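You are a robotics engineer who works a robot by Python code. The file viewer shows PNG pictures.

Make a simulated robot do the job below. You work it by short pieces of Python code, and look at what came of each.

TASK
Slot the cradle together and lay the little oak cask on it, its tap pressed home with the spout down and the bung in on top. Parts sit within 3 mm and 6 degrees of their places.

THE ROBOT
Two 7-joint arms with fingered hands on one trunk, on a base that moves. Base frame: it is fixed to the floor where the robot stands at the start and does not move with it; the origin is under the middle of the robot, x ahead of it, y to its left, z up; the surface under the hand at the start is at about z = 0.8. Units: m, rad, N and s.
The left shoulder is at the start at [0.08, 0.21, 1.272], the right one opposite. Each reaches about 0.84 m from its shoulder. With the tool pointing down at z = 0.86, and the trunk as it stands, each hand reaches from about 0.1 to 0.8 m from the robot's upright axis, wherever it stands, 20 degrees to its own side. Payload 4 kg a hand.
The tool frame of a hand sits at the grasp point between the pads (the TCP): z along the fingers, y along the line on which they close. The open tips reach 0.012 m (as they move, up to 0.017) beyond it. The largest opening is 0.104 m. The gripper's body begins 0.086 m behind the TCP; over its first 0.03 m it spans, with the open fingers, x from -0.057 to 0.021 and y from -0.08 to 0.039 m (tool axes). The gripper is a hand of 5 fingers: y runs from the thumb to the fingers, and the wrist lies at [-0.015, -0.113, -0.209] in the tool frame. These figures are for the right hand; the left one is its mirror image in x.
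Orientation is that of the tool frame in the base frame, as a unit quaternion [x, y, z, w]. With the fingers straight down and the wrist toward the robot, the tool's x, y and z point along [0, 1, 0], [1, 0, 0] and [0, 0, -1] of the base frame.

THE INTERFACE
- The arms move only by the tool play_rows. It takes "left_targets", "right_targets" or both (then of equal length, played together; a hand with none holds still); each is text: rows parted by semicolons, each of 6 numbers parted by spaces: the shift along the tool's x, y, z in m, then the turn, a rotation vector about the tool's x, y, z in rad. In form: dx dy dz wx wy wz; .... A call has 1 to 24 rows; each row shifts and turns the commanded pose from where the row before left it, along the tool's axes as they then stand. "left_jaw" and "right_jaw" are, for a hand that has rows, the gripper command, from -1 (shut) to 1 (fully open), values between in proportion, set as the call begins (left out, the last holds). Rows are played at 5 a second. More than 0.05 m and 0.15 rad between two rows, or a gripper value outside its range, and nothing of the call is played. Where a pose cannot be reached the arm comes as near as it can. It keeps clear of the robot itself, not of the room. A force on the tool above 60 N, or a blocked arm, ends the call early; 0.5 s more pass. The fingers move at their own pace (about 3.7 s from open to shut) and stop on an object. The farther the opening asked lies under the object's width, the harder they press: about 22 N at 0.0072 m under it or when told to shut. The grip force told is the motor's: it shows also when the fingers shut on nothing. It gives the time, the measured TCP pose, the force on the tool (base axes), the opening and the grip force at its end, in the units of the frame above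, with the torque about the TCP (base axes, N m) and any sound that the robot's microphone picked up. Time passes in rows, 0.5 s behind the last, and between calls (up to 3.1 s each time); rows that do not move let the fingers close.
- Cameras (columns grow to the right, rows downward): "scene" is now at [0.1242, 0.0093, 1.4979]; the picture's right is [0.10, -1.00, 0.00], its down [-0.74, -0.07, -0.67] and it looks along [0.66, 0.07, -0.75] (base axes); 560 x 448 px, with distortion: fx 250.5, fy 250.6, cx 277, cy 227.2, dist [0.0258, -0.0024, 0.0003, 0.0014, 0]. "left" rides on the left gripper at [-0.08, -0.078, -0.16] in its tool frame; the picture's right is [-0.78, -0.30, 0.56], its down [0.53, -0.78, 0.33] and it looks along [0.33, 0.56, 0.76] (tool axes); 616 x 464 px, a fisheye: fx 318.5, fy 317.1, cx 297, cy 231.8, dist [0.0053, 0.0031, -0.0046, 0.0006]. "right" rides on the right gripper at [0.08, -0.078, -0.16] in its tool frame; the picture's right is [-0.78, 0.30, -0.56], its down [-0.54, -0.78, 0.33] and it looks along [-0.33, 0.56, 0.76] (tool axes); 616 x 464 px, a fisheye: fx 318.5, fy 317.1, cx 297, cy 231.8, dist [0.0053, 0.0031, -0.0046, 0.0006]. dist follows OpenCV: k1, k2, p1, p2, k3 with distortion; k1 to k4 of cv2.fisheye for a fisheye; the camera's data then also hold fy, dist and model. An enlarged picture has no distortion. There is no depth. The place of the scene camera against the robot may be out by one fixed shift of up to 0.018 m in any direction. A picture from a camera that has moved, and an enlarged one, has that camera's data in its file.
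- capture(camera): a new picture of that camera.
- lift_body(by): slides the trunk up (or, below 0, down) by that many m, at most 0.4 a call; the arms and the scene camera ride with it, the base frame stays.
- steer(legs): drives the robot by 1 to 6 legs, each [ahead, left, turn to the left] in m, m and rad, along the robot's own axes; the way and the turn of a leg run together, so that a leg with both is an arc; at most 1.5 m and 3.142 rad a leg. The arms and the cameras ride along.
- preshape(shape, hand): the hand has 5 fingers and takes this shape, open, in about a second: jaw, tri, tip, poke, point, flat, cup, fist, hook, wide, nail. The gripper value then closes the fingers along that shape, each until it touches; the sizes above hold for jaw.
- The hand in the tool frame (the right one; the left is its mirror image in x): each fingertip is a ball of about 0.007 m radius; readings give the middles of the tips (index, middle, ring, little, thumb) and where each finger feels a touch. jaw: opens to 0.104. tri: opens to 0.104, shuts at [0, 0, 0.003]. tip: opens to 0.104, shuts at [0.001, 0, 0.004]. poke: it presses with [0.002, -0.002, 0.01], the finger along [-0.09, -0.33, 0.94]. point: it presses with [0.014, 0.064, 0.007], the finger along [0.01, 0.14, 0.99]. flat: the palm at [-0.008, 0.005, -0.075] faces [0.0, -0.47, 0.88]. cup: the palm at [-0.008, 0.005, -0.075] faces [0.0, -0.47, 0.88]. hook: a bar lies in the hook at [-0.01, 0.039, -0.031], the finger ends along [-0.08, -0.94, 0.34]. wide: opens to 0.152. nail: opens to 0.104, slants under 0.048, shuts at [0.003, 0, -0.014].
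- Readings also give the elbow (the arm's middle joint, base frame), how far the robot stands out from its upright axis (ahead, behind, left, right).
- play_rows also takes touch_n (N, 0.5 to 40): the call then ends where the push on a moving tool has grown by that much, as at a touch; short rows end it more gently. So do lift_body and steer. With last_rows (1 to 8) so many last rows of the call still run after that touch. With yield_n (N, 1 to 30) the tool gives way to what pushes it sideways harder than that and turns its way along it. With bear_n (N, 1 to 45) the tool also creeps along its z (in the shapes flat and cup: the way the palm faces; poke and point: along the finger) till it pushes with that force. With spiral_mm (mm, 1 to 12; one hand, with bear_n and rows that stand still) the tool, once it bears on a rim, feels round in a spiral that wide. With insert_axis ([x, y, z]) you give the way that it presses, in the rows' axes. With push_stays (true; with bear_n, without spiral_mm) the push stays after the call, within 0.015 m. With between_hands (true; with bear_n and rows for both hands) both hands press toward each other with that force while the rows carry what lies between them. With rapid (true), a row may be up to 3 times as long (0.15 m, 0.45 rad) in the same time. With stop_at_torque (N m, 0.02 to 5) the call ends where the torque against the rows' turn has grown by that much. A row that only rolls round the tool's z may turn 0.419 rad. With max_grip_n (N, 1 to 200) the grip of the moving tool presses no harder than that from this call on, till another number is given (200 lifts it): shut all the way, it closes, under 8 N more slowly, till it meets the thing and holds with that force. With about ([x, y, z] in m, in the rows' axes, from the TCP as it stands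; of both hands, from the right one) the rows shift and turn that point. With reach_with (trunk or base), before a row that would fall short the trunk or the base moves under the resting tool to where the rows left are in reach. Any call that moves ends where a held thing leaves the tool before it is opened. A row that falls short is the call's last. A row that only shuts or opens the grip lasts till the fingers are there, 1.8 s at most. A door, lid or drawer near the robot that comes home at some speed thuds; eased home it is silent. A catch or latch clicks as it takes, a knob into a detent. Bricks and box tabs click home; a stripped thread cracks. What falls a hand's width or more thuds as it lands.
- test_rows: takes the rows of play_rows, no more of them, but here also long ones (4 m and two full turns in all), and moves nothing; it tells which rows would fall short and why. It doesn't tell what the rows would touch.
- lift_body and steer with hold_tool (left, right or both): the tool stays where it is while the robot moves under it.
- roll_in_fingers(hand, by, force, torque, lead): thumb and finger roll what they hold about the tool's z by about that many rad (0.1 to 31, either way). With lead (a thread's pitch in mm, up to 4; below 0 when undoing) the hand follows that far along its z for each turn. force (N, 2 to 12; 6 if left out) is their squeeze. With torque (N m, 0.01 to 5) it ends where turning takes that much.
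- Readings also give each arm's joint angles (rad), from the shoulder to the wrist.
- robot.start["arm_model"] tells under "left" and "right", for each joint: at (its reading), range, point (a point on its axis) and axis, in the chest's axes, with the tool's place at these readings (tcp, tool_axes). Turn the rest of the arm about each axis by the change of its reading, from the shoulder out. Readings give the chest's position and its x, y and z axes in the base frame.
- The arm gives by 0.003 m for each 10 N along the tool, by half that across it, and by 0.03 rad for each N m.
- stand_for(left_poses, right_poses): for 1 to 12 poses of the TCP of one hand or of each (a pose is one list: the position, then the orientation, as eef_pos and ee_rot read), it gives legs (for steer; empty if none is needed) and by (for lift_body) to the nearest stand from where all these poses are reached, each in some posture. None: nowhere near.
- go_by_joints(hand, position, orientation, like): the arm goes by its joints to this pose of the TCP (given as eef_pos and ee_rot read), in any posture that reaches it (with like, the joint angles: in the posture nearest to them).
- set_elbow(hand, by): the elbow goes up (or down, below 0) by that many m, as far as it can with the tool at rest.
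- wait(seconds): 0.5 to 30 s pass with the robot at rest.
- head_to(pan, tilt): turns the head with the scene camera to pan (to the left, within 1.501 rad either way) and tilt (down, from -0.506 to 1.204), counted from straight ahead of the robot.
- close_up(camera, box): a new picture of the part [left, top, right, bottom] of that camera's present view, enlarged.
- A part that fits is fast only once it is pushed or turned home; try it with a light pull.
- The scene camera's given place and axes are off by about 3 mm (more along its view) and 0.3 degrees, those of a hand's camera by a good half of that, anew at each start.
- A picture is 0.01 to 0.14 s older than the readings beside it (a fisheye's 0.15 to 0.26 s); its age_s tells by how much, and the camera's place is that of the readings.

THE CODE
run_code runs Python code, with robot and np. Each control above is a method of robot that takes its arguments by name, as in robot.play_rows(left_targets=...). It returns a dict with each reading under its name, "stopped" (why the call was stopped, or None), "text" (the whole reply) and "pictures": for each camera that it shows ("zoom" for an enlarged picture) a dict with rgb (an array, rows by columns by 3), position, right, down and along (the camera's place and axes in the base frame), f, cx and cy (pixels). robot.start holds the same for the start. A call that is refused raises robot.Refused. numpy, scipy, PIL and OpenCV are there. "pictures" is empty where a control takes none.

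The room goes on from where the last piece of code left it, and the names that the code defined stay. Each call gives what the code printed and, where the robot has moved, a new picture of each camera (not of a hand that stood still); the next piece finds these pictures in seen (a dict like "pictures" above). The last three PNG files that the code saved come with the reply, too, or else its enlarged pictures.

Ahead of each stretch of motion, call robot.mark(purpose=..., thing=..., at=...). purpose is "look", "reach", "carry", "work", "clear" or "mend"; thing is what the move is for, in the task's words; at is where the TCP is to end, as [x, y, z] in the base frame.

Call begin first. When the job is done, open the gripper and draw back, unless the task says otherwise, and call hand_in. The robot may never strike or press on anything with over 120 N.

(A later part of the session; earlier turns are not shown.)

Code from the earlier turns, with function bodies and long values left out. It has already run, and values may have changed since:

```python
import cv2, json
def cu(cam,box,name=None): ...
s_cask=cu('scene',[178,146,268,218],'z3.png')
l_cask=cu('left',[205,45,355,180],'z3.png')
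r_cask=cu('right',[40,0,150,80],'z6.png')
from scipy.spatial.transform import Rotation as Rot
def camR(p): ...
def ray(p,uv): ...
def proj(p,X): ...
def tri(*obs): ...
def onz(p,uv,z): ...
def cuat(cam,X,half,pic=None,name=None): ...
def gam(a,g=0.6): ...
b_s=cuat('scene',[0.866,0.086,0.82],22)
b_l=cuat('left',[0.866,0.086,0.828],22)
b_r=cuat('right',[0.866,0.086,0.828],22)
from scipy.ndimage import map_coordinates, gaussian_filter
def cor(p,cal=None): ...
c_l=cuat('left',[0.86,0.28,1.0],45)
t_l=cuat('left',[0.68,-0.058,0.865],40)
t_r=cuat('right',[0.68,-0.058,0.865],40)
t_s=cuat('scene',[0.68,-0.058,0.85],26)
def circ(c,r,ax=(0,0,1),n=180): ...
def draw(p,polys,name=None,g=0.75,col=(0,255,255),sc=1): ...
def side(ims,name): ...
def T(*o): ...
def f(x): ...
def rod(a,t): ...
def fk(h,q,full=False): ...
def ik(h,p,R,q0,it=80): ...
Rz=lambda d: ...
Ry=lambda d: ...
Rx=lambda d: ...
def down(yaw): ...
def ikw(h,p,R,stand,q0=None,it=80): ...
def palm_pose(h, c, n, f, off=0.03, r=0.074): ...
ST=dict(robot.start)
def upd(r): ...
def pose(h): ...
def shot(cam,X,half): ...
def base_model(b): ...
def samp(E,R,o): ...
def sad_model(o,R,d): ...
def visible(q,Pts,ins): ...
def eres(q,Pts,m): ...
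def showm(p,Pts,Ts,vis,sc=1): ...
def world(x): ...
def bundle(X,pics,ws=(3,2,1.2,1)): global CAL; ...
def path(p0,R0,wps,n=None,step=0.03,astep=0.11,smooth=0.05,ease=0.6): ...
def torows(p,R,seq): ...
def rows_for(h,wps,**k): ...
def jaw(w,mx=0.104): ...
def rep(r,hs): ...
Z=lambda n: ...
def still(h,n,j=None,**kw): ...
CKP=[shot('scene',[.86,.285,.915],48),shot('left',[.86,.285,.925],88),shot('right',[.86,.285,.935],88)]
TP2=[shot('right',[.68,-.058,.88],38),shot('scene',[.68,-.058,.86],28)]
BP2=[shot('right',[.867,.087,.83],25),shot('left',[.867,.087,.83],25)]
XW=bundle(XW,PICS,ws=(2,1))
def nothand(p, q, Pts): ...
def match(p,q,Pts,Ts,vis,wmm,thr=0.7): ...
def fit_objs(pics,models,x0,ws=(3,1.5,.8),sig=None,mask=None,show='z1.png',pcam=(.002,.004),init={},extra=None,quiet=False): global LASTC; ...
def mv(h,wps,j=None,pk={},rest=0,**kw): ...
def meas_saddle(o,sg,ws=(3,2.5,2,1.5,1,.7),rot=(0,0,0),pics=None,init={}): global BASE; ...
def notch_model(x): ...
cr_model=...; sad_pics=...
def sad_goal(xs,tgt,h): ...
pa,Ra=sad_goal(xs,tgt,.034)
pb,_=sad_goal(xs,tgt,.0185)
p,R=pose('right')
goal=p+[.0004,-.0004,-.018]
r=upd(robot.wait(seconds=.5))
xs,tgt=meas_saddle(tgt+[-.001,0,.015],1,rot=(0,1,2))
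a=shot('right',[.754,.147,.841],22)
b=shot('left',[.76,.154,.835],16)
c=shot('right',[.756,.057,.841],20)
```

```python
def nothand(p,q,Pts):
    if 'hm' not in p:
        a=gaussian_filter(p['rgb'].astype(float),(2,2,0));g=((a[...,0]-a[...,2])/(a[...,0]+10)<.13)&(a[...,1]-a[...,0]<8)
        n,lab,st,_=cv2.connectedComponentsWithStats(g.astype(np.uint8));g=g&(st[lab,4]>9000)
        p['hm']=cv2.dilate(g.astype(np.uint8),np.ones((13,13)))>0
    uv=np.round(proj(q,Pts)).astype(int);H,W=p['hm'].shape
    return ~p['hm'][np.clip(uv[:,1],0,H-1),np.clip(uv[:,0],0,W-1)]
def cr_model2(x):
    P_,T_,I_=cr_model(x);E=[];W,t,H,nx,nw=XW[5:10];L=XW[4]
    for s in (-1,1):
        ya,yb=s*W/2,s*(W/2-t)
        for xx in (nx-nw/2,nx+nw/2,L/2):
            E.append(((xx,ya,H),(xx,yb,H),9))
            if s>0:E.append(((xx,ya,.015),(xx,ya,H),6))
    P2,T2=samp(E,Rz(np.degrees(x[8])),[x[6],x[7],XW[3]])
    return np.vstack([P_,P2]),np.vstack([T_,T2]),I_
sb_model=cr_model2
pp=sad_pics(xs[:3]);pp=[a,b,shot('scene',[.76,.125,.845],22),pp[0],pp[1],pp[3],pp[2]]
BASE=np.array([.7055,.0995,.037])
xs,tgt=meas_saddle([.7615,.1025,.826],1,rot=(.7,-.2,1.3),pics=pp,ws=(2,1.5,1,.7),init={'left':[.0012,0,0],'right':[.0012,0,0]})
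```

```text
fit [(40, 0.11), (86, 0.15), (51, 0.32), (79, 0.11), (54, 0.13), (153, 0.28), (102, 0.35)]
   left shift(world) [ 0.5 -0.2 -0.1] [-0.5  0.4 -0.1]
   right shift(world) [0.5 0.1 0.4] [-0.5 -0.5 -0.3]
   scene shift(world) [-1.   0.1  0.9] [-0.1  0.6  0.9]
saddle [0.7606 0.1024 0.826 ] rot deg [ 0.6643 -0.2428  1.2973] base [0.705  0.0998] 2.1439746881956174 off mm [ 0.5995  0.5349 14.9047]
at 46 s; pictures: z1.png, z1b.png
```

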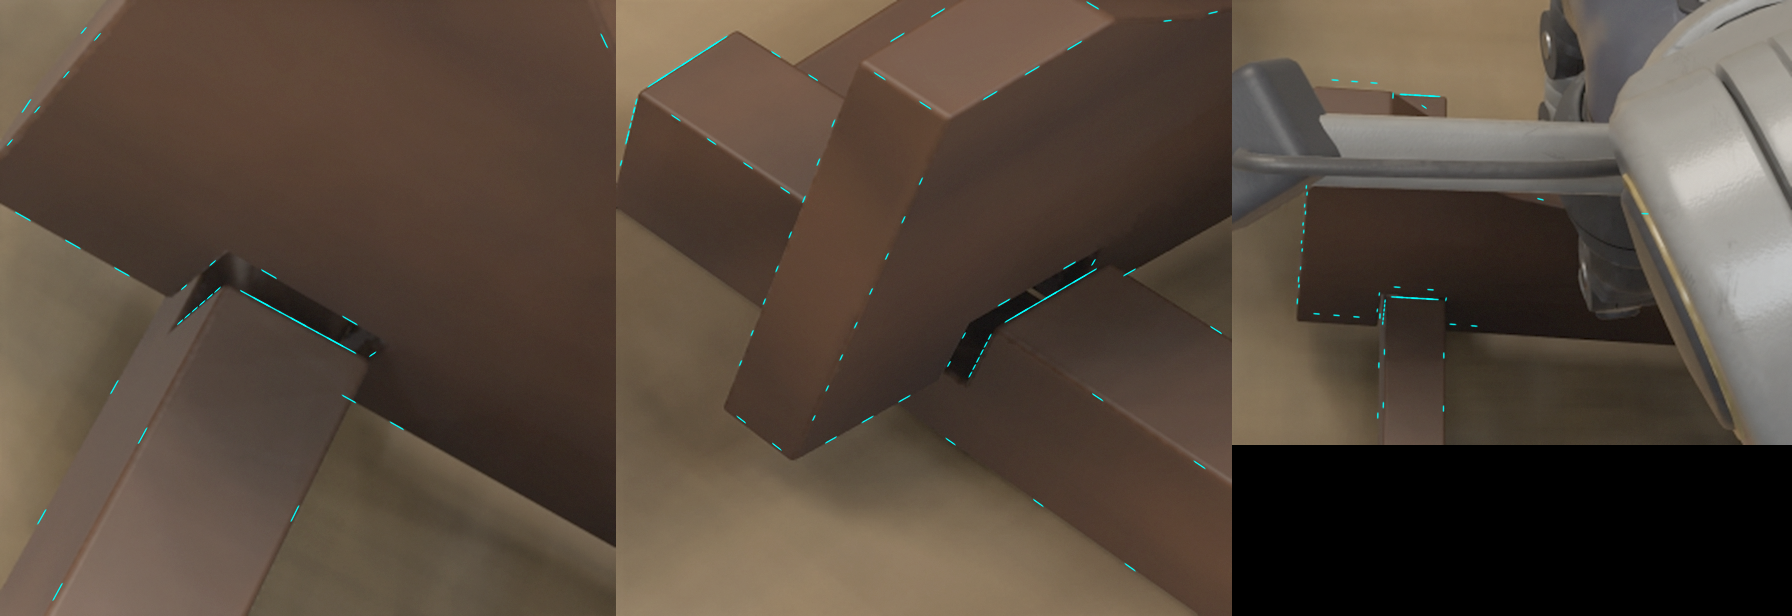

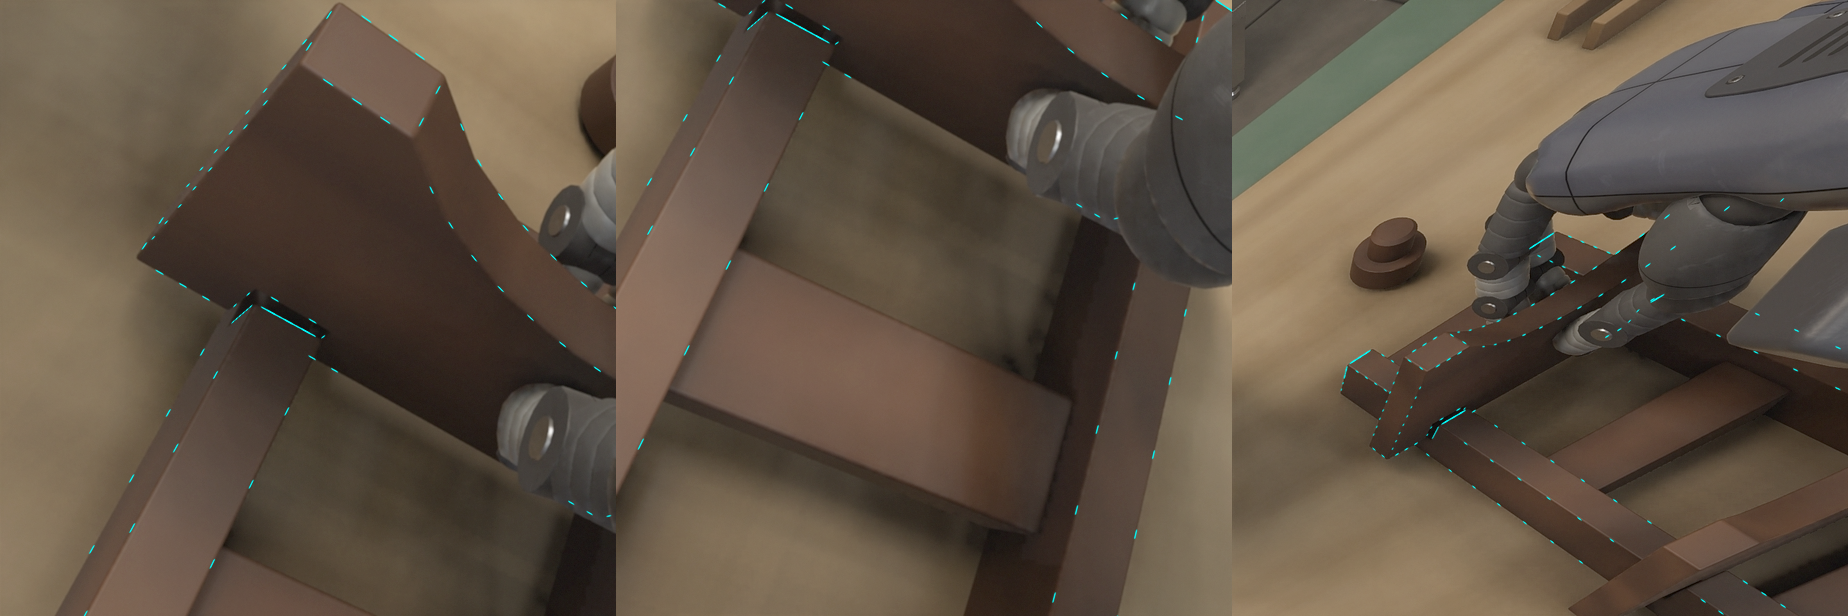

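```python
p,R=pose('right')
r=mv('right',[(p+[-.0005,-.0003,0],Rz(.9)@Rx(-.5)@R)],pk=dict(n=3),rest=8,bear_n=3)
print(r['text'][:300])
```

```text
t 48.4 stopped: None
right [0.7618 0.1023 0.8539] ypr [ 1.95 -2.26 -0.36] F [1.2, -0.5, -1.3] T [-0.02, -0.01, 0.01] w 0.0057 grip 10.8
   tips [[0.0093, 0.0101, 0.0037], [-0.0085, 0.011, 0.0048], [-0.025, -0.0043, -0.0655], [-0.037, -0.0047, -0.0701], [0.0011, -0.0118, 0.0032]] q [-0.098, 0.274, -0.368, 1.522, -0.204, -1.154, 0.469] elbow [0.3798, -0.0502, 0.9784]
   left_mean force : [0.03, 0.26, 0.23]
   right_mean force : [0.01, -0.07, -0.75]
   right_touch : [[0.0085, 0.0056, 0.004], [-0.0082, 0.0064, 0.003], None, None, [0.0012, -0.0061, 0.0037]]
   right joints allow a turn about the tool's z of : [2.443, -2.793]
clock: 48.4
left_eef_pos: [0.6978, 0.4281, 1.0779]
left_ee_rot: [0.707, 0.707, 0.0, -0.001]
left_contact_force: [-0.2, 0.2, 0.8]
left_mean force: [0.03, 0.26, 0.23]
left_torque: [0.0, 0.01, -0.02]
left_gripper_width: 0.1036
left_finger_force: 0.0
left_shape: jaw
left_fingertips: [[-0.0057, 0.0583, 0
at 48 s; pictures: scene, right
```

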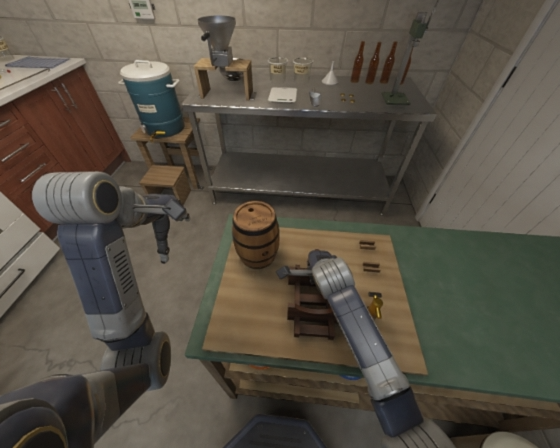

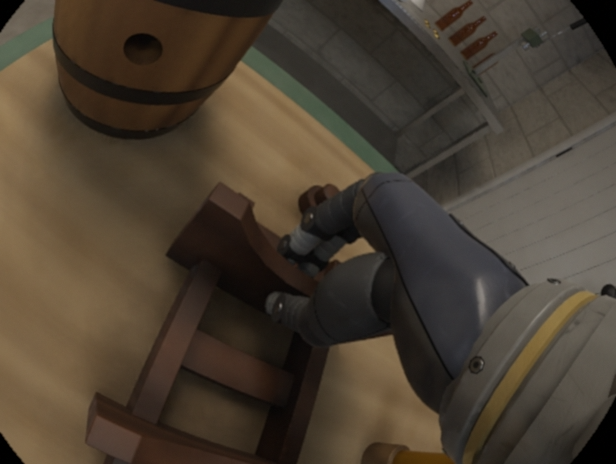

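```python
p,R=pose('right')
r=mv('right',[(p-[0,0,.008],None)],pk=dict(n=4),touch_n=11,max_grip_n=16,rest=2)
xs,tgt=meas_saddle([.7605,.1023,.812],1,rot=(0,0,2),ws=(2,1.5,1,.7))
CKP2=[shot('scene',[.86,.285,.915],48),shot('left',[.86,.285,.925],88),shot('right',[.82,.26,.88],80)]
side([gam(q['rgb'],.8) for q in CKP2],'z1.png');side([gam(q['rgb'],.8) for q in CKP],'z1b.png')
```

```text
t 50.0 stopped: stopped in row 5 (right hand): the force on the tool changed by as much as was asked; the commanded pose now lies on the row's line, as far along as the tool got
right [0.7631 0.1027 0.8522] ypr [ 1.95 -2.59 -0.21] F [-0.7, -0.7, 2.9] T [-0.04, 0.01, -0.04] w 0.0049 grip 16.0
   tips [[0.0093, 0.0101, 0.0037], [-0.0085, 0.0103, 0.0019], [-0.025, -0.0043, -0.0655], [-0.037, -0.0047, -0.0701], [0.0009, -0.0114, 0.0033]] q [-0.099, 0.274, -0.367, 1.515, -0.208, -1.143, 0.475] elbow [0.3798, -0.0507, 0.9816]
   right_touch : [[0.0091, 0.005, 0.0039], [-0.0082, 0.0056, 0.0025], None, None, [0.0015, -0.0079, 0.0039]]
   right joints allow a turn about the tool's z of : [2.443, -2.793]
   stopped in row 5 (right hand) : the force on the tool changed by as much as was asked; the commanded pose now lies on the row's line, as far along as the tool got
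fit [(89, 0.11), (34, 0.13), (117, 0.3), (153, 0.36), (82, 0.24)]
   left shift(world) [ 0.8 -0.  -0.5] [ 0.   0.3 -0.2]
   right shift(world) [-0.1 -0.1 -0.7] [-0.4  1.1 -0.1]
   scene shift(world) [-0.8  0.1  0.9] [0.4 1.1 1. ]
saddle [0.7605 0.1022 0.8113] rot deg [0.0525 1.2828 2.1122] base [0.7055 0.1002] 2.1920530795149826 off mm [ 0.0638 -0.093   0.1495]
at 50 s; pictures: scene, z1.png, z1b.png
```

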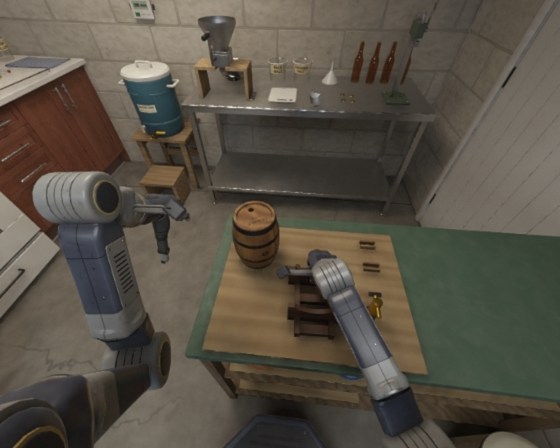

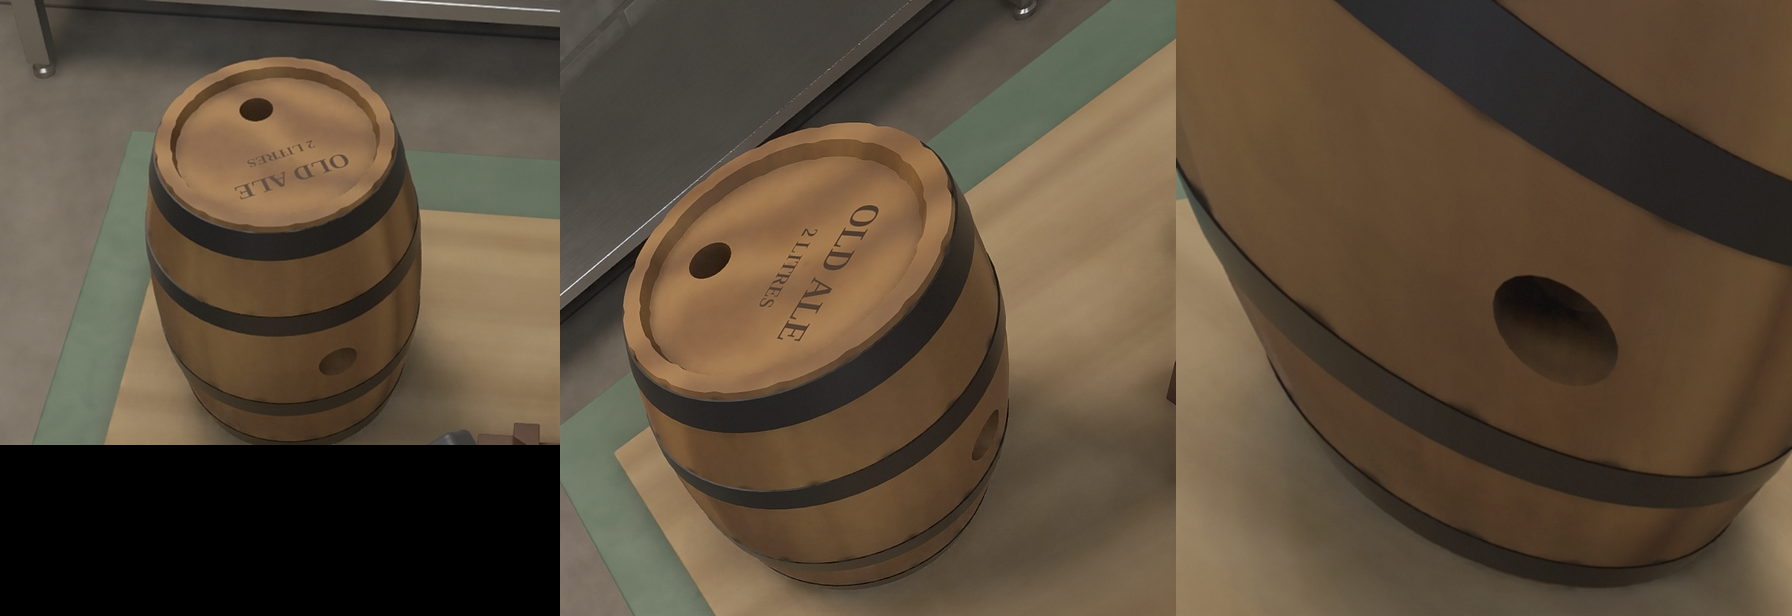

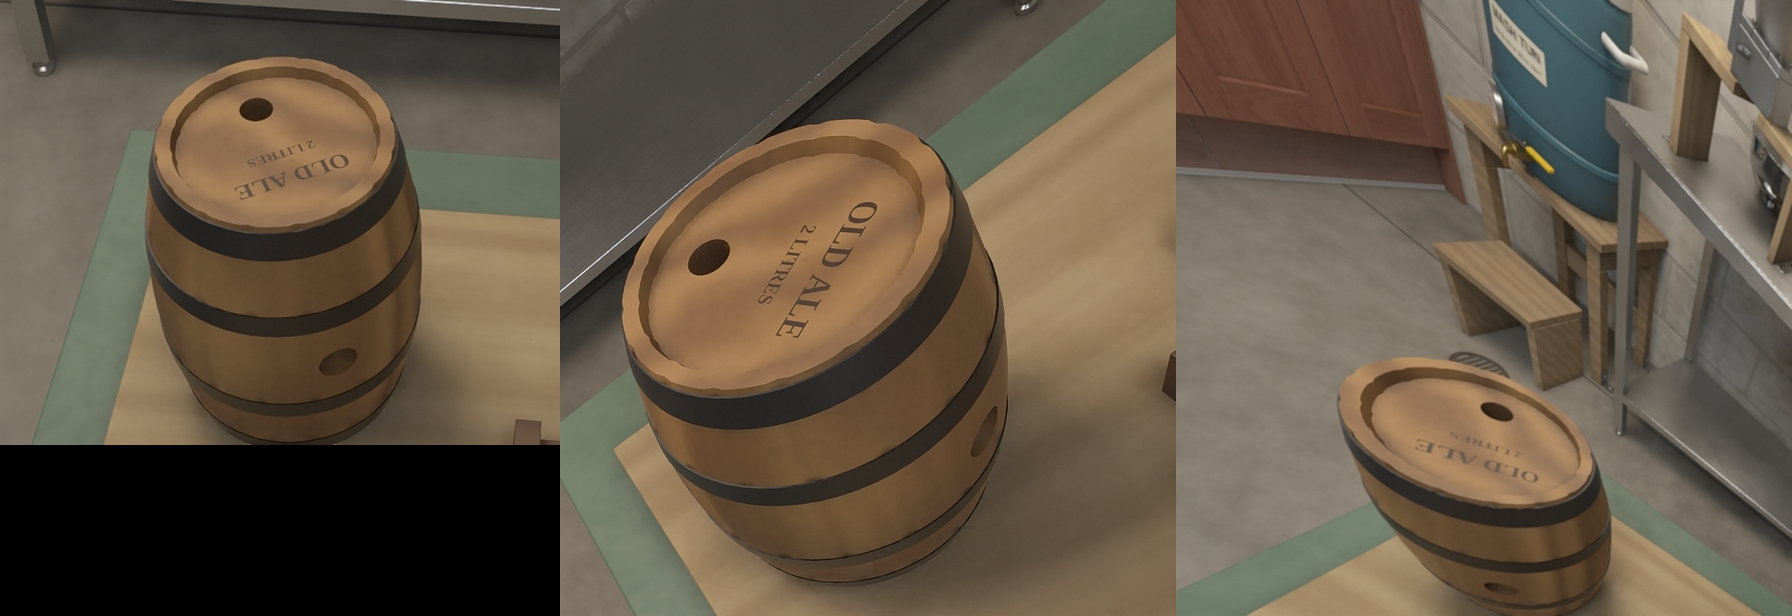

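```python
def cask_model(o,R,d):
    Rb,k,za,zb,zc,zd,hl,ri,zh,e,rt,rb=d
    rr=lambda z:Rb-k*(z/.095)**2
    Ps=[];Ts=[]
    def ring(c,r,n):
        t=np.linspace(0,2*np.pi,n,endpoint=False)
        Ps.append(np.array(c)+r*np.stack([np.cos(t),np.sin(t),0*t],1));Ts.append(np.stack([-np.sin(t),np.cos(t),0*t],1))
    for s in (1,-1):
        for z in (za,zb,zc,zd):ring([0,0,s*z],rr(z)+.0006,48)
        ring([0,0,s*hl],ri,36)
    ring([-e,0,zh],rt,20)
    t=np.linspace(0,2*np.pi,20,endpoint=False);y=rb*np.cos(t);z=rb*np.sin(t)
    Ps.append(np.stack([np.sqrt(rr(z)**2-y**2),y,z],1));Ts.append(np.stack([0*t,-np.sin(t),np.cos(t)],1))
    def inside(X):
        u=(X-o)@R;r=np.hypot(u[...,0],u[...,1]);z=np.abs(u[...,2])
        return (r<rr(z)-.0001)&(z<hl)&~((r<ri)&(z>zh))
    return np.vstack(Ps)@R.T+o,np.vstack(Ts)@R.T,[inside]
d0=np.array([.073,.015,.033,.045,.075,.092,.095,.05,.087,.025,.0085,.0105])
x0=np.r_[.859,.286,.906,np.radians(210),d0]
cp=CKP2+[CKP[2],s_cask,l_cask,r_cask,c_l]
x=fit_objs(cp,lambda x:cask_model(x[:3],Rz(np.degrees(x[3])),x[4:]),x0,ws=(4,3,2,1.2,.8),pcam=(.001,.002),sig=np.r_[[.005]*3,.1,[.005]*12])
print(x[:3],np.degrees(x[3]),x[4:]);CD=x[4:].copy();CO=x[:3].copy();CY=np.degrees(x[3])
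```

```text
fit [(270, 0.26), (253, 0.34), (75, 0.46), (242, 0.46), (292, 0.22), (280, 0.25), (192, 0.47), (144, 0.2)]
   left shift(world) [ 1.3 -1.2 -0.9] [ 0.  -0.7  3.6]
   right shift(world) [-0.5 -1.   0.5] [2.2 0.2 1.6]
   scene shift(world) [-0.2  1.7 -0.4] [-0.6 -0.6 -1.3]
[0.8556 0.2832 0.9065] 210.01892886041352 [0.0722 0.015  0.0288 0.0423 0.0762 0.0945 0.0944 0.0508 0.0884 0.0281 0.0082 0.0102]
at 50 s; pictures: z1.png, z1b.png
```

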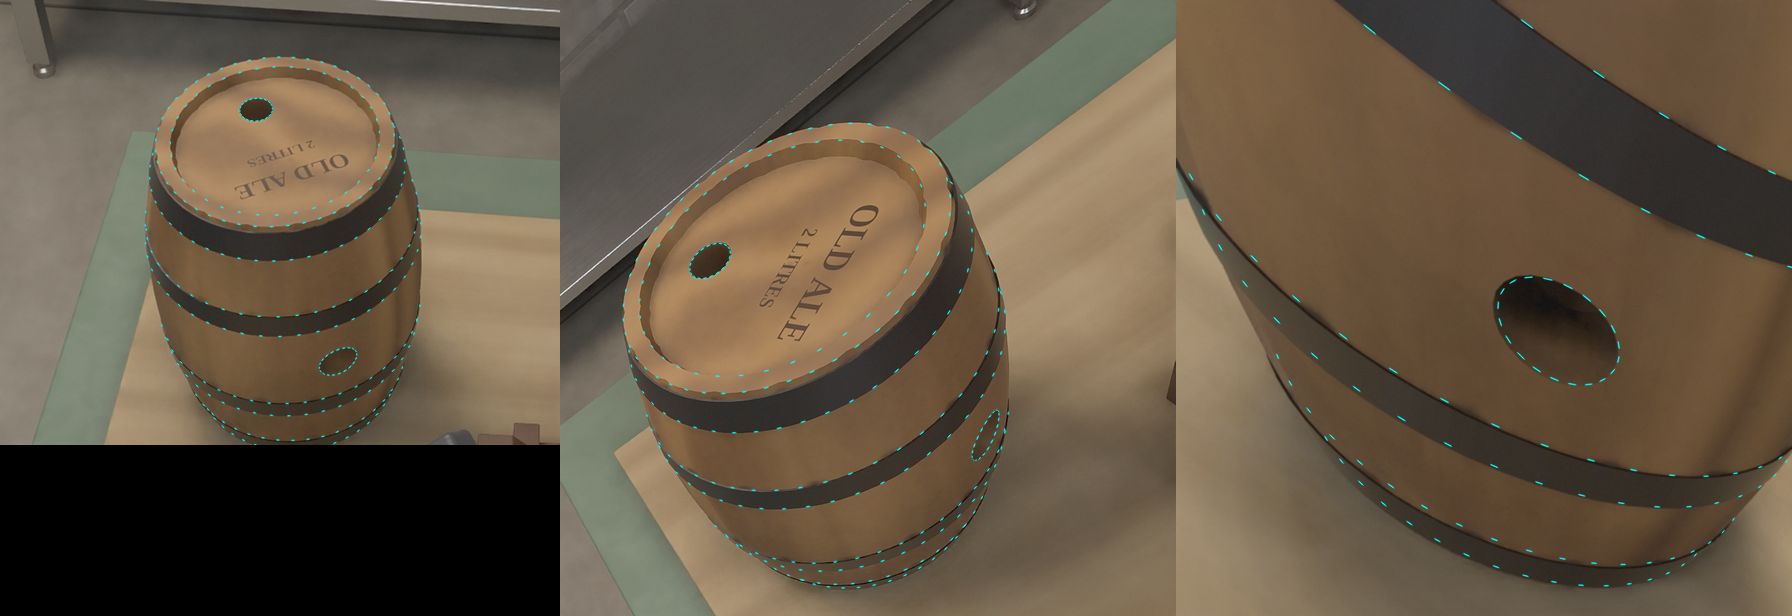

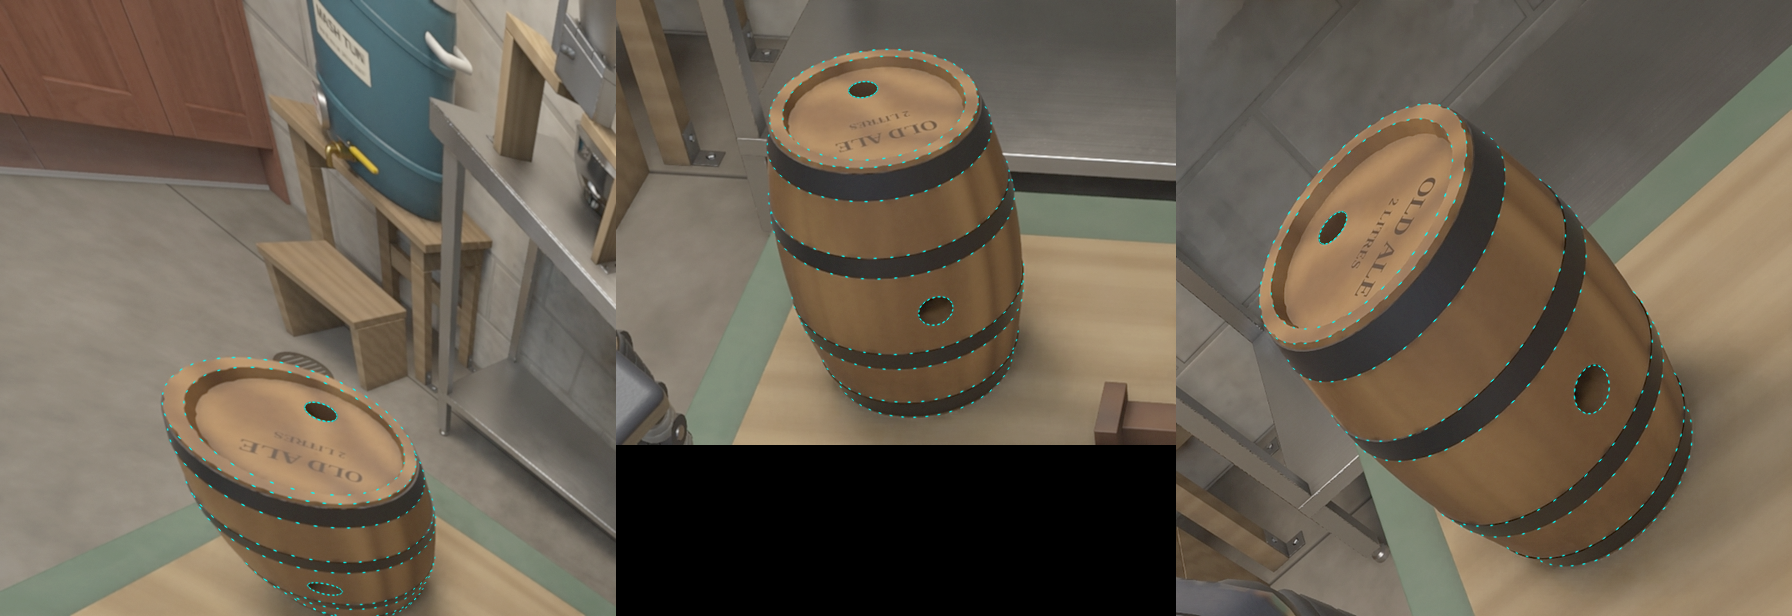

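```python
print('tap top',*T((t_l,(266,260)),(t_r,(1007-616,238)),(t_s,(1538-1232,154)),(TP2[1],(327,203))))
print('spout end',*T((t_l,(351,345)),(t_r,(886-616,414)),(t_s,(1534-1232,279)),(TP2[1],(332,365))))
print('bung top',*T((b_s,(277,203)),(b_l,(272,265)),(b_r,(343,268)),(BP2[0],(336,278))))
TAP=T((t_l,(266,260)),(t_r,(1007-616,238)),(t_s,(1538-1232,154)),(TP2[1],(327,203)))[0]
BUNG=T((b_s,(277,203)),(b_l,(272,265)),(b_r,(343,268)),(BP2[0],(336,278)))[0]
def test(**hs):
    a={h+'_targets':torows(*pose(h),s) for h,s in hs.items()}
    r=robot.test_rows(**a);print(r['text']);return r
def stand():
    c=ST['chest position'];return (c[0],c[1],np.degrees(np.arctan2(ST['chest axes'][0][1],ST['chest axes'][0][0])),c[2])
for y0 in (-60,-70,-80):
    seq=[(CO+[0,0,.15],down(y0))]+[(CO+[0,0,.055],down(y)) for y in np.linspace(y0,y0+150,7)]+[(CO+[0,0,.15],down(y0+150))]
    test(left=seq)
    q=ST['left_joint angles']
    for p_,R_ in seq:
        q,e,mg=ikw('left',p_,R_,stand(),q);print(q,round(e,3),round(mg,2))
hole=CO+[-.028,0,.088]
test(right=[(pose('right')[0]+[0,0,.09],down(0)),(TAP+[0,0,.05],down(90)),(TAP-[0,0,.02],down(90)),(TAP+[0,0,.15],down(90)),(hole+[0,0,.11],down(90)),(hole+[0,0,.04],down(90))]);
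```

```text
tap top [ 0.679  -0.0582  0.9019] [0.2956 0.4893 0.5573 0.2978]
spout end [ 0.6431 -0.0585  0.8864] [0.1577 0.2534 0.212  0.227 ]
bung top [0.8665 0.0877 0.8435] [0.4373 0.4838 0.0543 0.4352]
every row is in reach
left fingertips at the last pose, as now bent (base frame): [[0.861, 0.341, 1.053], [0.844, 0.342, 1.052], [0.827, 0.343, 1.056], [0.812, 0.34, 1.075], [0.855, 0.224, 1.055]]
[ 0.4186  1.17   -0.8223  1.0686  1.215  -1.434  -0.6556] 0.0 0.57
[ 0.4638  1.057  -1.001   1.0064  1.265  -1.2205 -0.758 ] 0.0 0.79
[ 0.5411  1.0119 -1.1248  1.2328  0.9637 -1.1011 -0.1209] 0.0 0.91
[ 0.5137  1.0033 -1.2     1.3402  0.618  -1.1773  0.5191] 0.0 0.83
[ 0.4111  1.0691 -1.2854  1.318   0.4476 -1.374   1.0836] 0.0 0.63
[ 0.2726  1.2559 -1.4892  1.1688  0.6058 -1.5432  1.6148] 0.0 0.46
[ 0.088   1.42   -1.7161  0.904   0.952  -1.6338  2.0078] 0.0 0.37
[-0.1142  1.4299 -1.7536  0.5055  1.1443 -1.7487  2.2019] 0.0 0.26
[-0.0866  1.659  -1.9163  0.5962  1.3879 -1.8431  2.1753] 0.0 0.16
every row is in reach
left fingertips at the last pose, as now bent (base frame): [[0.871, 0.339, 1.053], [0.854, 0.343, 1.052], [0.838, 0.347, 1.056], [0.823, 0.346, 1.075], [0.845, 0.225, 1.055]]
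[ 0.4092  1.2396 -0.8878  0.9502  1.3751 -1.456  -0.8598] 0.0 0.55
[ 0.4339  1.1251 -1.0476  0.8841  1.4276 -1.2641 -0.9815] 0.0 0.74
[ 0.5451  1.0662 -1.1617  1.1558  1.1612 -1.0862 -0.3623] 0.0 0.92
[ 0.5529  1.0374 -1.2329  1.3124  0.7829 -1.0981  0.3026] 0.0 0.91
[ 0.4682  1.0586 -1.2865  1.3427  0.5137 -1.2755  0.8925] 0.0 0.73
[ 0.3366  1.1894 -1.4209  1.2429  0.5267 -1.4777  1.4252] 0.0 0.53
[ 0.1648  1.3811 -1.6551  1.0235  0.8332 -1.5929  1.8834] 0.0 0.41
[-0.0296  1.4405 -1.7666  0.6865  1.0961 -1.6995  2.1437] 0.0 0.31
[-0.0114  1.6806 -1.893   0.7623  1.3354 -1.7797  2.1094] 0.0 0.23
every row is in reach
left fingertips at the last pose, as now bent (base frame): [[0.881, 0.335, 1.053], [0.865, 0.342, 1.052], [0.849, 0.349, 1.056], [0.834, 0.351, 1.075], [0.835, 0.227, 1.055]]
[ 0.3777  1.3089 -0.951   0.8141  1.5156 -1.5014 -1.0706] 0.0 0.51
[ 0.381   1.1878 -1.0798  0.7416  1.5562 -1.3346 -1.2052] 0.0 0.67
[ 0.5244  1.1092 -1.1704  1.0607  1.3317 -1.114  -0.6136] 0.0 0.89
[ 0.572   1.0684 -1.2477  1.2642  0.9593 -1.0481  0.0567] 0.0 0.96
[ 0.5161  1.0565 -1.286   1.3463  0.611  -1.1834  0.6827] 0.0 0.82
[ 0.3957  1.1335 -1.368   1.298   0.4939 -1.3978  1.2258] 0.0 0.61
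[ 0.2392  1.3188 -1.573   1.1249  0.7044 -1.5518  1.7259] 0.0 0.46
[ 0.049   1.4334 -1.7428  0.8371  1.0097 -1.6534  2.0603] 0.0 0.35
[ 0.0629  1.6854 -1.8476  0.9051  1.2585 -1.7219  2.0258] 0.0 0.29
every row is in reach
right fingertips at the last pose, as now bent (base frame): [[0.817, 0.292, 1.03], [0.834, 0.292, 1.031], [0.851, 0.278, 1.099], [0.863, 0.277, 1.104], [0.825, 0.271, 1.031]]
at 50 s; pictures: scene
```

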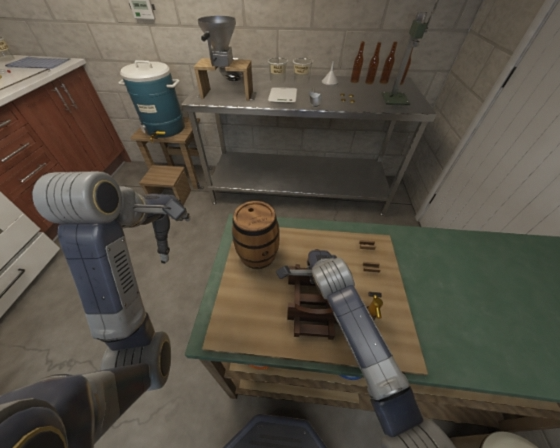

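```python
def mv2(L,Rr,jl=None,jr=None,n=None,pk={},rest=0,**kw):
    n=n or max(len(path(*pose('left'),L,**pk)),len(path(*pose('right'),Rr,**pk)));n=min(n,24-rest)
    tail='; '+Z(rest) if rest else ''
    a={'left_targets':rows_for('left',L,n=n,**pk)+tail,'right_targets':rows_for('right',Rr,n=n,**pk)+tail}
    if jl is not None:a['left_jaw']=jl
    if jr is not None:a['right_jaw']=jr
    r=upd(robot.play_rows(**a,**kw));rep(r,['left','right']);return r
p,R=pose('right')
robot.mark(purpose='clear',thing='far cradle saddle',at=(p+[0,0,.06]).tolist())
r=mv('right',[(p+[0,0,.0015],None)],j=jaw(.05),pk=dict(n=2))
robot.mark(purpose='reach',thing='oak cask (left hand) and tap (right hand)',at=(CO+[0,0,.075]).tolist())
r=upd(robot.preshape(shape='wide',hand='left'));rep(r,['left','right'])
p,R=pose('right');pl,Rl=pose('left')
gl=CO-down(-80)@[.008,0,0]
r=mv2([([gl[0]-.01,gl[1]+.01,1.06],down(-80)),([gl[0],gl[1],1.022],None,1.5)],
      [(p+[0,0,.06],None,1.5),(p+[-.01,-.02,.11],down(10)),(TAP+[0,0,.06],down(90)),(TAP+[0,0,.028],None,1.5)],jl=1,jr=jaw(.056),pk=dict(smooth=.035,astep=.115),rest=2)
```

```text
t 52.5 stopped: None
right [0.7633 0.101  0.8541] ypr [ 1.95 -2.67 -0.13] F [0.2, 0.2, -0.3] T [-0.01, -0.01, -0.05] w 0.0499 grip 0.2
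   tips [[0.0087, 0.0322, 0.0038], [-0.0082, 0.0319, 0.0039], [-0.025, -0.0068, -0.0561], [-0.0375, -0.0084, -0.0622], [-0.0003, -0.033, 0.0026]] q [-0.098, 0.272, -0.367, 1.52, -0.206, -1.145, 0.471] elbow [0.3801, -0.0532, 0.9764]
   right joints allow a turn about the tool's z of : [2.443, -2.793]
t 53.4 stopped: None
left [0.6978 0.4281 1.0779] ypr [0.   0.08 0.08] F [-0.1, -0.1, 0.7] T [-0.03, 0.01, -0.02] w 0.149 grip 0.1
   tips [[-0.0059, 0.0813, -0.0133], [0.0113, 0.0802, -0.0106], [0.0277, 0.0805, -0.015], [0.0452, 0.0748, -0.0349], [0.0005, -0.0829, -0.0144]] q [0.335, 0.599, -0.08, 2.058, 0.218, -2.012, -0.094] elbow [0.465, 0.4195, 1.0137]
right [0.7633 0.101  0.854 ] ypr [ 1.95 -2.67 -0.13] F [0.0, -0.3, -0.7] T [0.02, -0.01, -0.01] w 0.0499 grip 0.0
   tips [[0.0087, 0.0322, 0.0038], [-0.0082, 0.0319, 0.0039], [-0.025, -0.0068, -0.0561], [-0.0375, -0.0084, -0.0622], [-0.0003, -0.033, 0.0026]] q [-0.098, 0.272, -0.367, 1.52, -0.206, -1.145, 0.471] elbow [0.3801, -0.0532, 0.9764]
t 59.1 stopped: None
left [0.8477 0.2804 1.0228] ypr [-79.9   -0.12   0.1 ] F [-0.8, 0.0, -0.1] T [0.01, -0.02, -0.04] w 0.1519 grip 0.0
   tips [[-0.006, 0.0829, -0.015], [0.0112, 0.083, -0.0127], [0.0277, 0.0842, -0.017], [0.0461, 0.0775, -0.0381], [-0.0009, -0.0841, -0.0157]] q [0.136, 1.052, -0.197, 0.899, 0.826, -1.738, -1.19] elbow [0.5659, 0.4088, 1.1111]
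right [ 0.6784 -0.0575  0.9303] ypr [89.89  0.    0.23] F [-0.6, -0.3, -0.1] T [0.0, 0.03, 0.03] w 0.0548 grip 0.1
   tips [[0.0087, 0.0347, 0.004], [-0.0072, 0.0351, 0.0035], [-0.025, -0.0068, -0.0561], [-0.0375, -0.0084, -0.0622], [0.0003, -0.0363, 0.0031]] q [0.668, 0.545, -0.506, 1.491, 0.974, -1.951, -1.414] elbow [0.4187, -0.1454, 1.005]
   left_mean force : [0.09, -0.03, 0.03]
   right_mean force : [0.12, 0.07, -0.24]
   left joints allow a turn about the tool's z of : [0.698, -3.316]
   right joints allow a turn about the tool's z of : [2.793, -2.269]
at 59 s; pictures: scene, right, left
```

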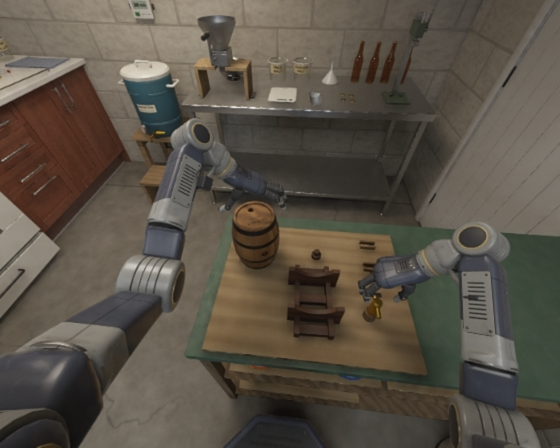

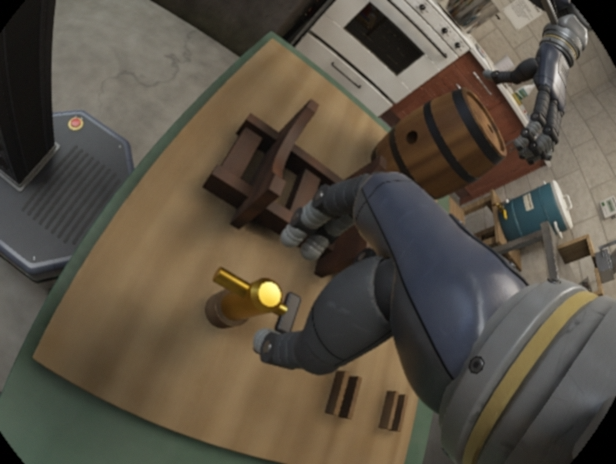

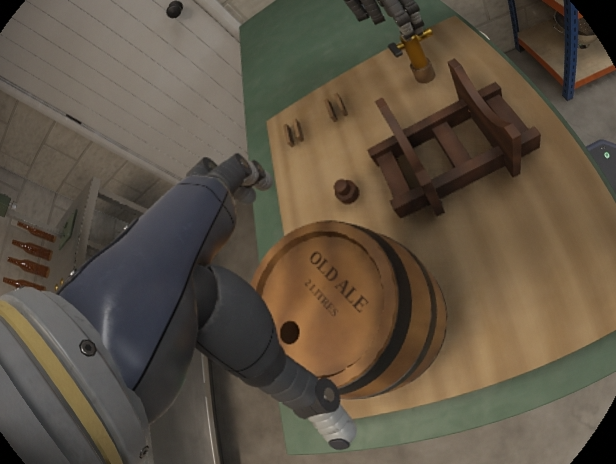

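```python
a=shot('scene',[.85,.285,1.02],52);b=shot('left',[.856,.283,.99],110);c=shot('right',[.68,-.058,.89],55)
side([gam(q['rgb'],.7) for q in (a,b,c)],'z2.png')
x=fit_objs([a,b],lambda x:cask_model(x[:3],Rz(np.degrees(x[3])),CD),np.r_[CO,np.radians(CY)],ws=(3,2,1.2,.8),pcam=(.001,.002),sig=np.r_[.005,.005,.001,.1])
print(x[:3],np.degrees(x[3]))
TP3=c
```

```text
fit [(183, 0.16), (158, 0.23)]
   left shift(world) [ 0.5 -0.3 -0.8] [-0.8  0.9  0.1]
   scene shift(world) [-0.5  0.3  0. ] [-0.3 -0.9  0.8]
[0.8553 0.283  0.9073] 210.15898839290753
at 59 s; pictures: z2.png, z1.png
```

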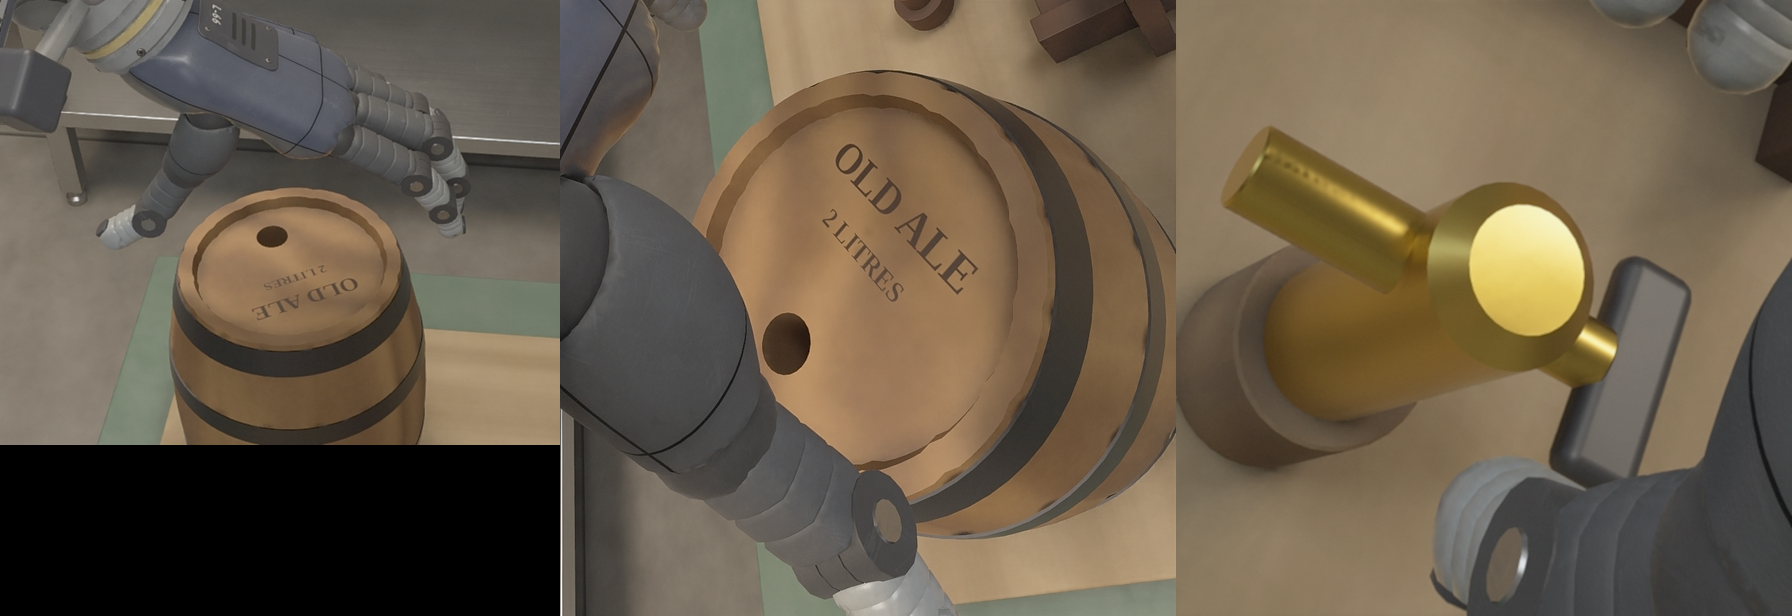

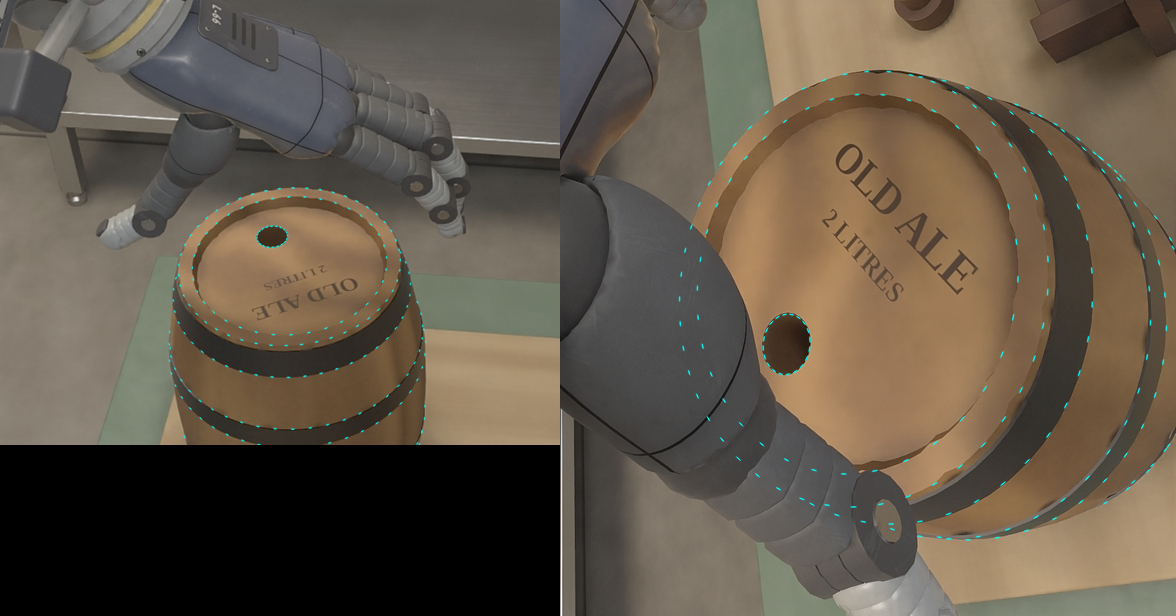

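```python
def in_tool(h,pic,uv,xt=0):
    p,R=pose(h);o,d=ray(cor(pic),uv);o=R.T@(o-p);d=R.T@d;return o+d*(xt-o[0])/d[0]
for uv in [(110,236),(125,249),(149,223),(165,229),(175,205),(190,187),(215,176),(235,145)]:print('thumb',uv,in_tool('left',a,uv))
for uv in [(280,145),(315,158),(350,158),(400,192),(416,186),(428,215),(443,214),(440,232),(452,228)]:print('index',uv,in_tool('left',a,uv,-.01))
p,R=pose('left');print((T((a,(149,223)),(b,(887-560,521)))[0]-p)@R)
```

```text
thumb (110, 236) [ 0.     -0.0876 -0.0118]
thumb (125, 249) [ 0.     -0.0817 -0.0022]
thumb (149, 223) [ 0.     -0.0672 -0.0192]
thumb (165, 229) [ 0.     -0.06   -0.0145]
thumb (175, 205) [ 0.     -0.0529 -0.0303]
thumb (190, 187) [ 0.     -0.0442 -0.0415]
thumb (215, 176) [ 0.     -0.0314 -0.0477]
thumb (235, 145) [ 0.     -0.0199 -0.0664]
index (280, 145) [-0.01    0.0017 -0.0735]
index (315, 158) [-0.01    0.0173 -0.0645]
index (350, 158) [-0.01    0.0337 -0.0634]
index (400, 192) [-0.01    0.0569 -0.0402]
index (416, 186) [-0.01    0.0647 -0.0436]
index (428, 215) [-0.01    0.0706 -0.024 ]
index (443, 214) [-0.01    0.078  -0.0241]
index (440, 232) [-0.01    0.0766 -0.0119]
index (452, 228) [-0.01    0.0826 -0.0142]
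[-0.0074 -0.0661 -0.0259]
at 59 s; pictures: none, as the robot has not moved
```

```python
CO=np.array([.8553,.2831,.9068]);CY=210.1
def lgrasp(y):return CO+[0,0,.095]-down(y)@[.005,.009,-.031],down(y)@Rx(-6)
pg,Rg=lgrasp(-80)
robot.mark(purpose='reach',thing='oak cask',at=pg.tolist())
r=mv('left',[(pg+[0,0,.025],Rg),(pg,None)],pk=dict(n=8),touch_n=3)
print(pg)
if r['stopped'] is None:
    r=still('left',4,j=-1,max_grip_n=18)
a=shot('scene',[.85,.285,1.0],52);b=shot('right',[.856,.283,1.0],55)
side([gam(q['rgb'],.7) for q in (a,b)],'z1.png')
```

```text
t 61.7 stopped: None
left [0.847  0.2923 0.9693] ypr [-79.88  -5.62  -0.27] F [0.3, 0.0, -0.5] T [0.01, 0.01, 0.02] w 0.1519 grip 0.0
   tips [[-0.006, 0.0829, -0.015], [0.0112, 0.083, -0.0127], [0.0277, 0.0842, -0.017], [0.0461, 0.0775, -0.0381], [-0.0009, -0.0841, -0.0157]] q [0.173, 0.96, -0.155, 0.834, 0.871, -1.649, -1.335] elbow [0.55, 0.4147, 1.0855]
   left joints allow a turn about the tool's z of : [0.524, -3.491]
[0.8488 0.2911 0.9708]
t 64.3 stopped: None
left [0.8475 0.2917 0.9713] ypr [-79.88  -5.63  -0.15] F [0.3, -2.0, 2.9] T [0.01, 0.0, -0.01] w 0.1366 grip 18.7
   tips [[-0.005, 0.0754, -0.0101], [0.0106, 0.0773, -0.0079], [0.0281, 0.0745, -0.0095], [0.0412, 0.0672, -0.0258], [-0.0009, -0.0632, -0.002]] q [0.171, 0.963, -0.154, 0.836, 0.873, -1.649, -1.333] elbow [0.55, 0.4147, 1.0855]
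   left_mean force : [0.59, -1.69, 1.68]
   left_touch : [[-0.006, 0.071, -0.0149], [0.0111, 0.0724, -0.0085], [0.0262, 0.069, -0.0096], None, [0.0041, -0.0449, -0.0336]]
   right_mean force : [0.16, 0.04, -0.08]
   left joints allow a turn about the tool's z of : [0.524, -3.491]
at 64 s; pictures: scene, left, z1.png
```

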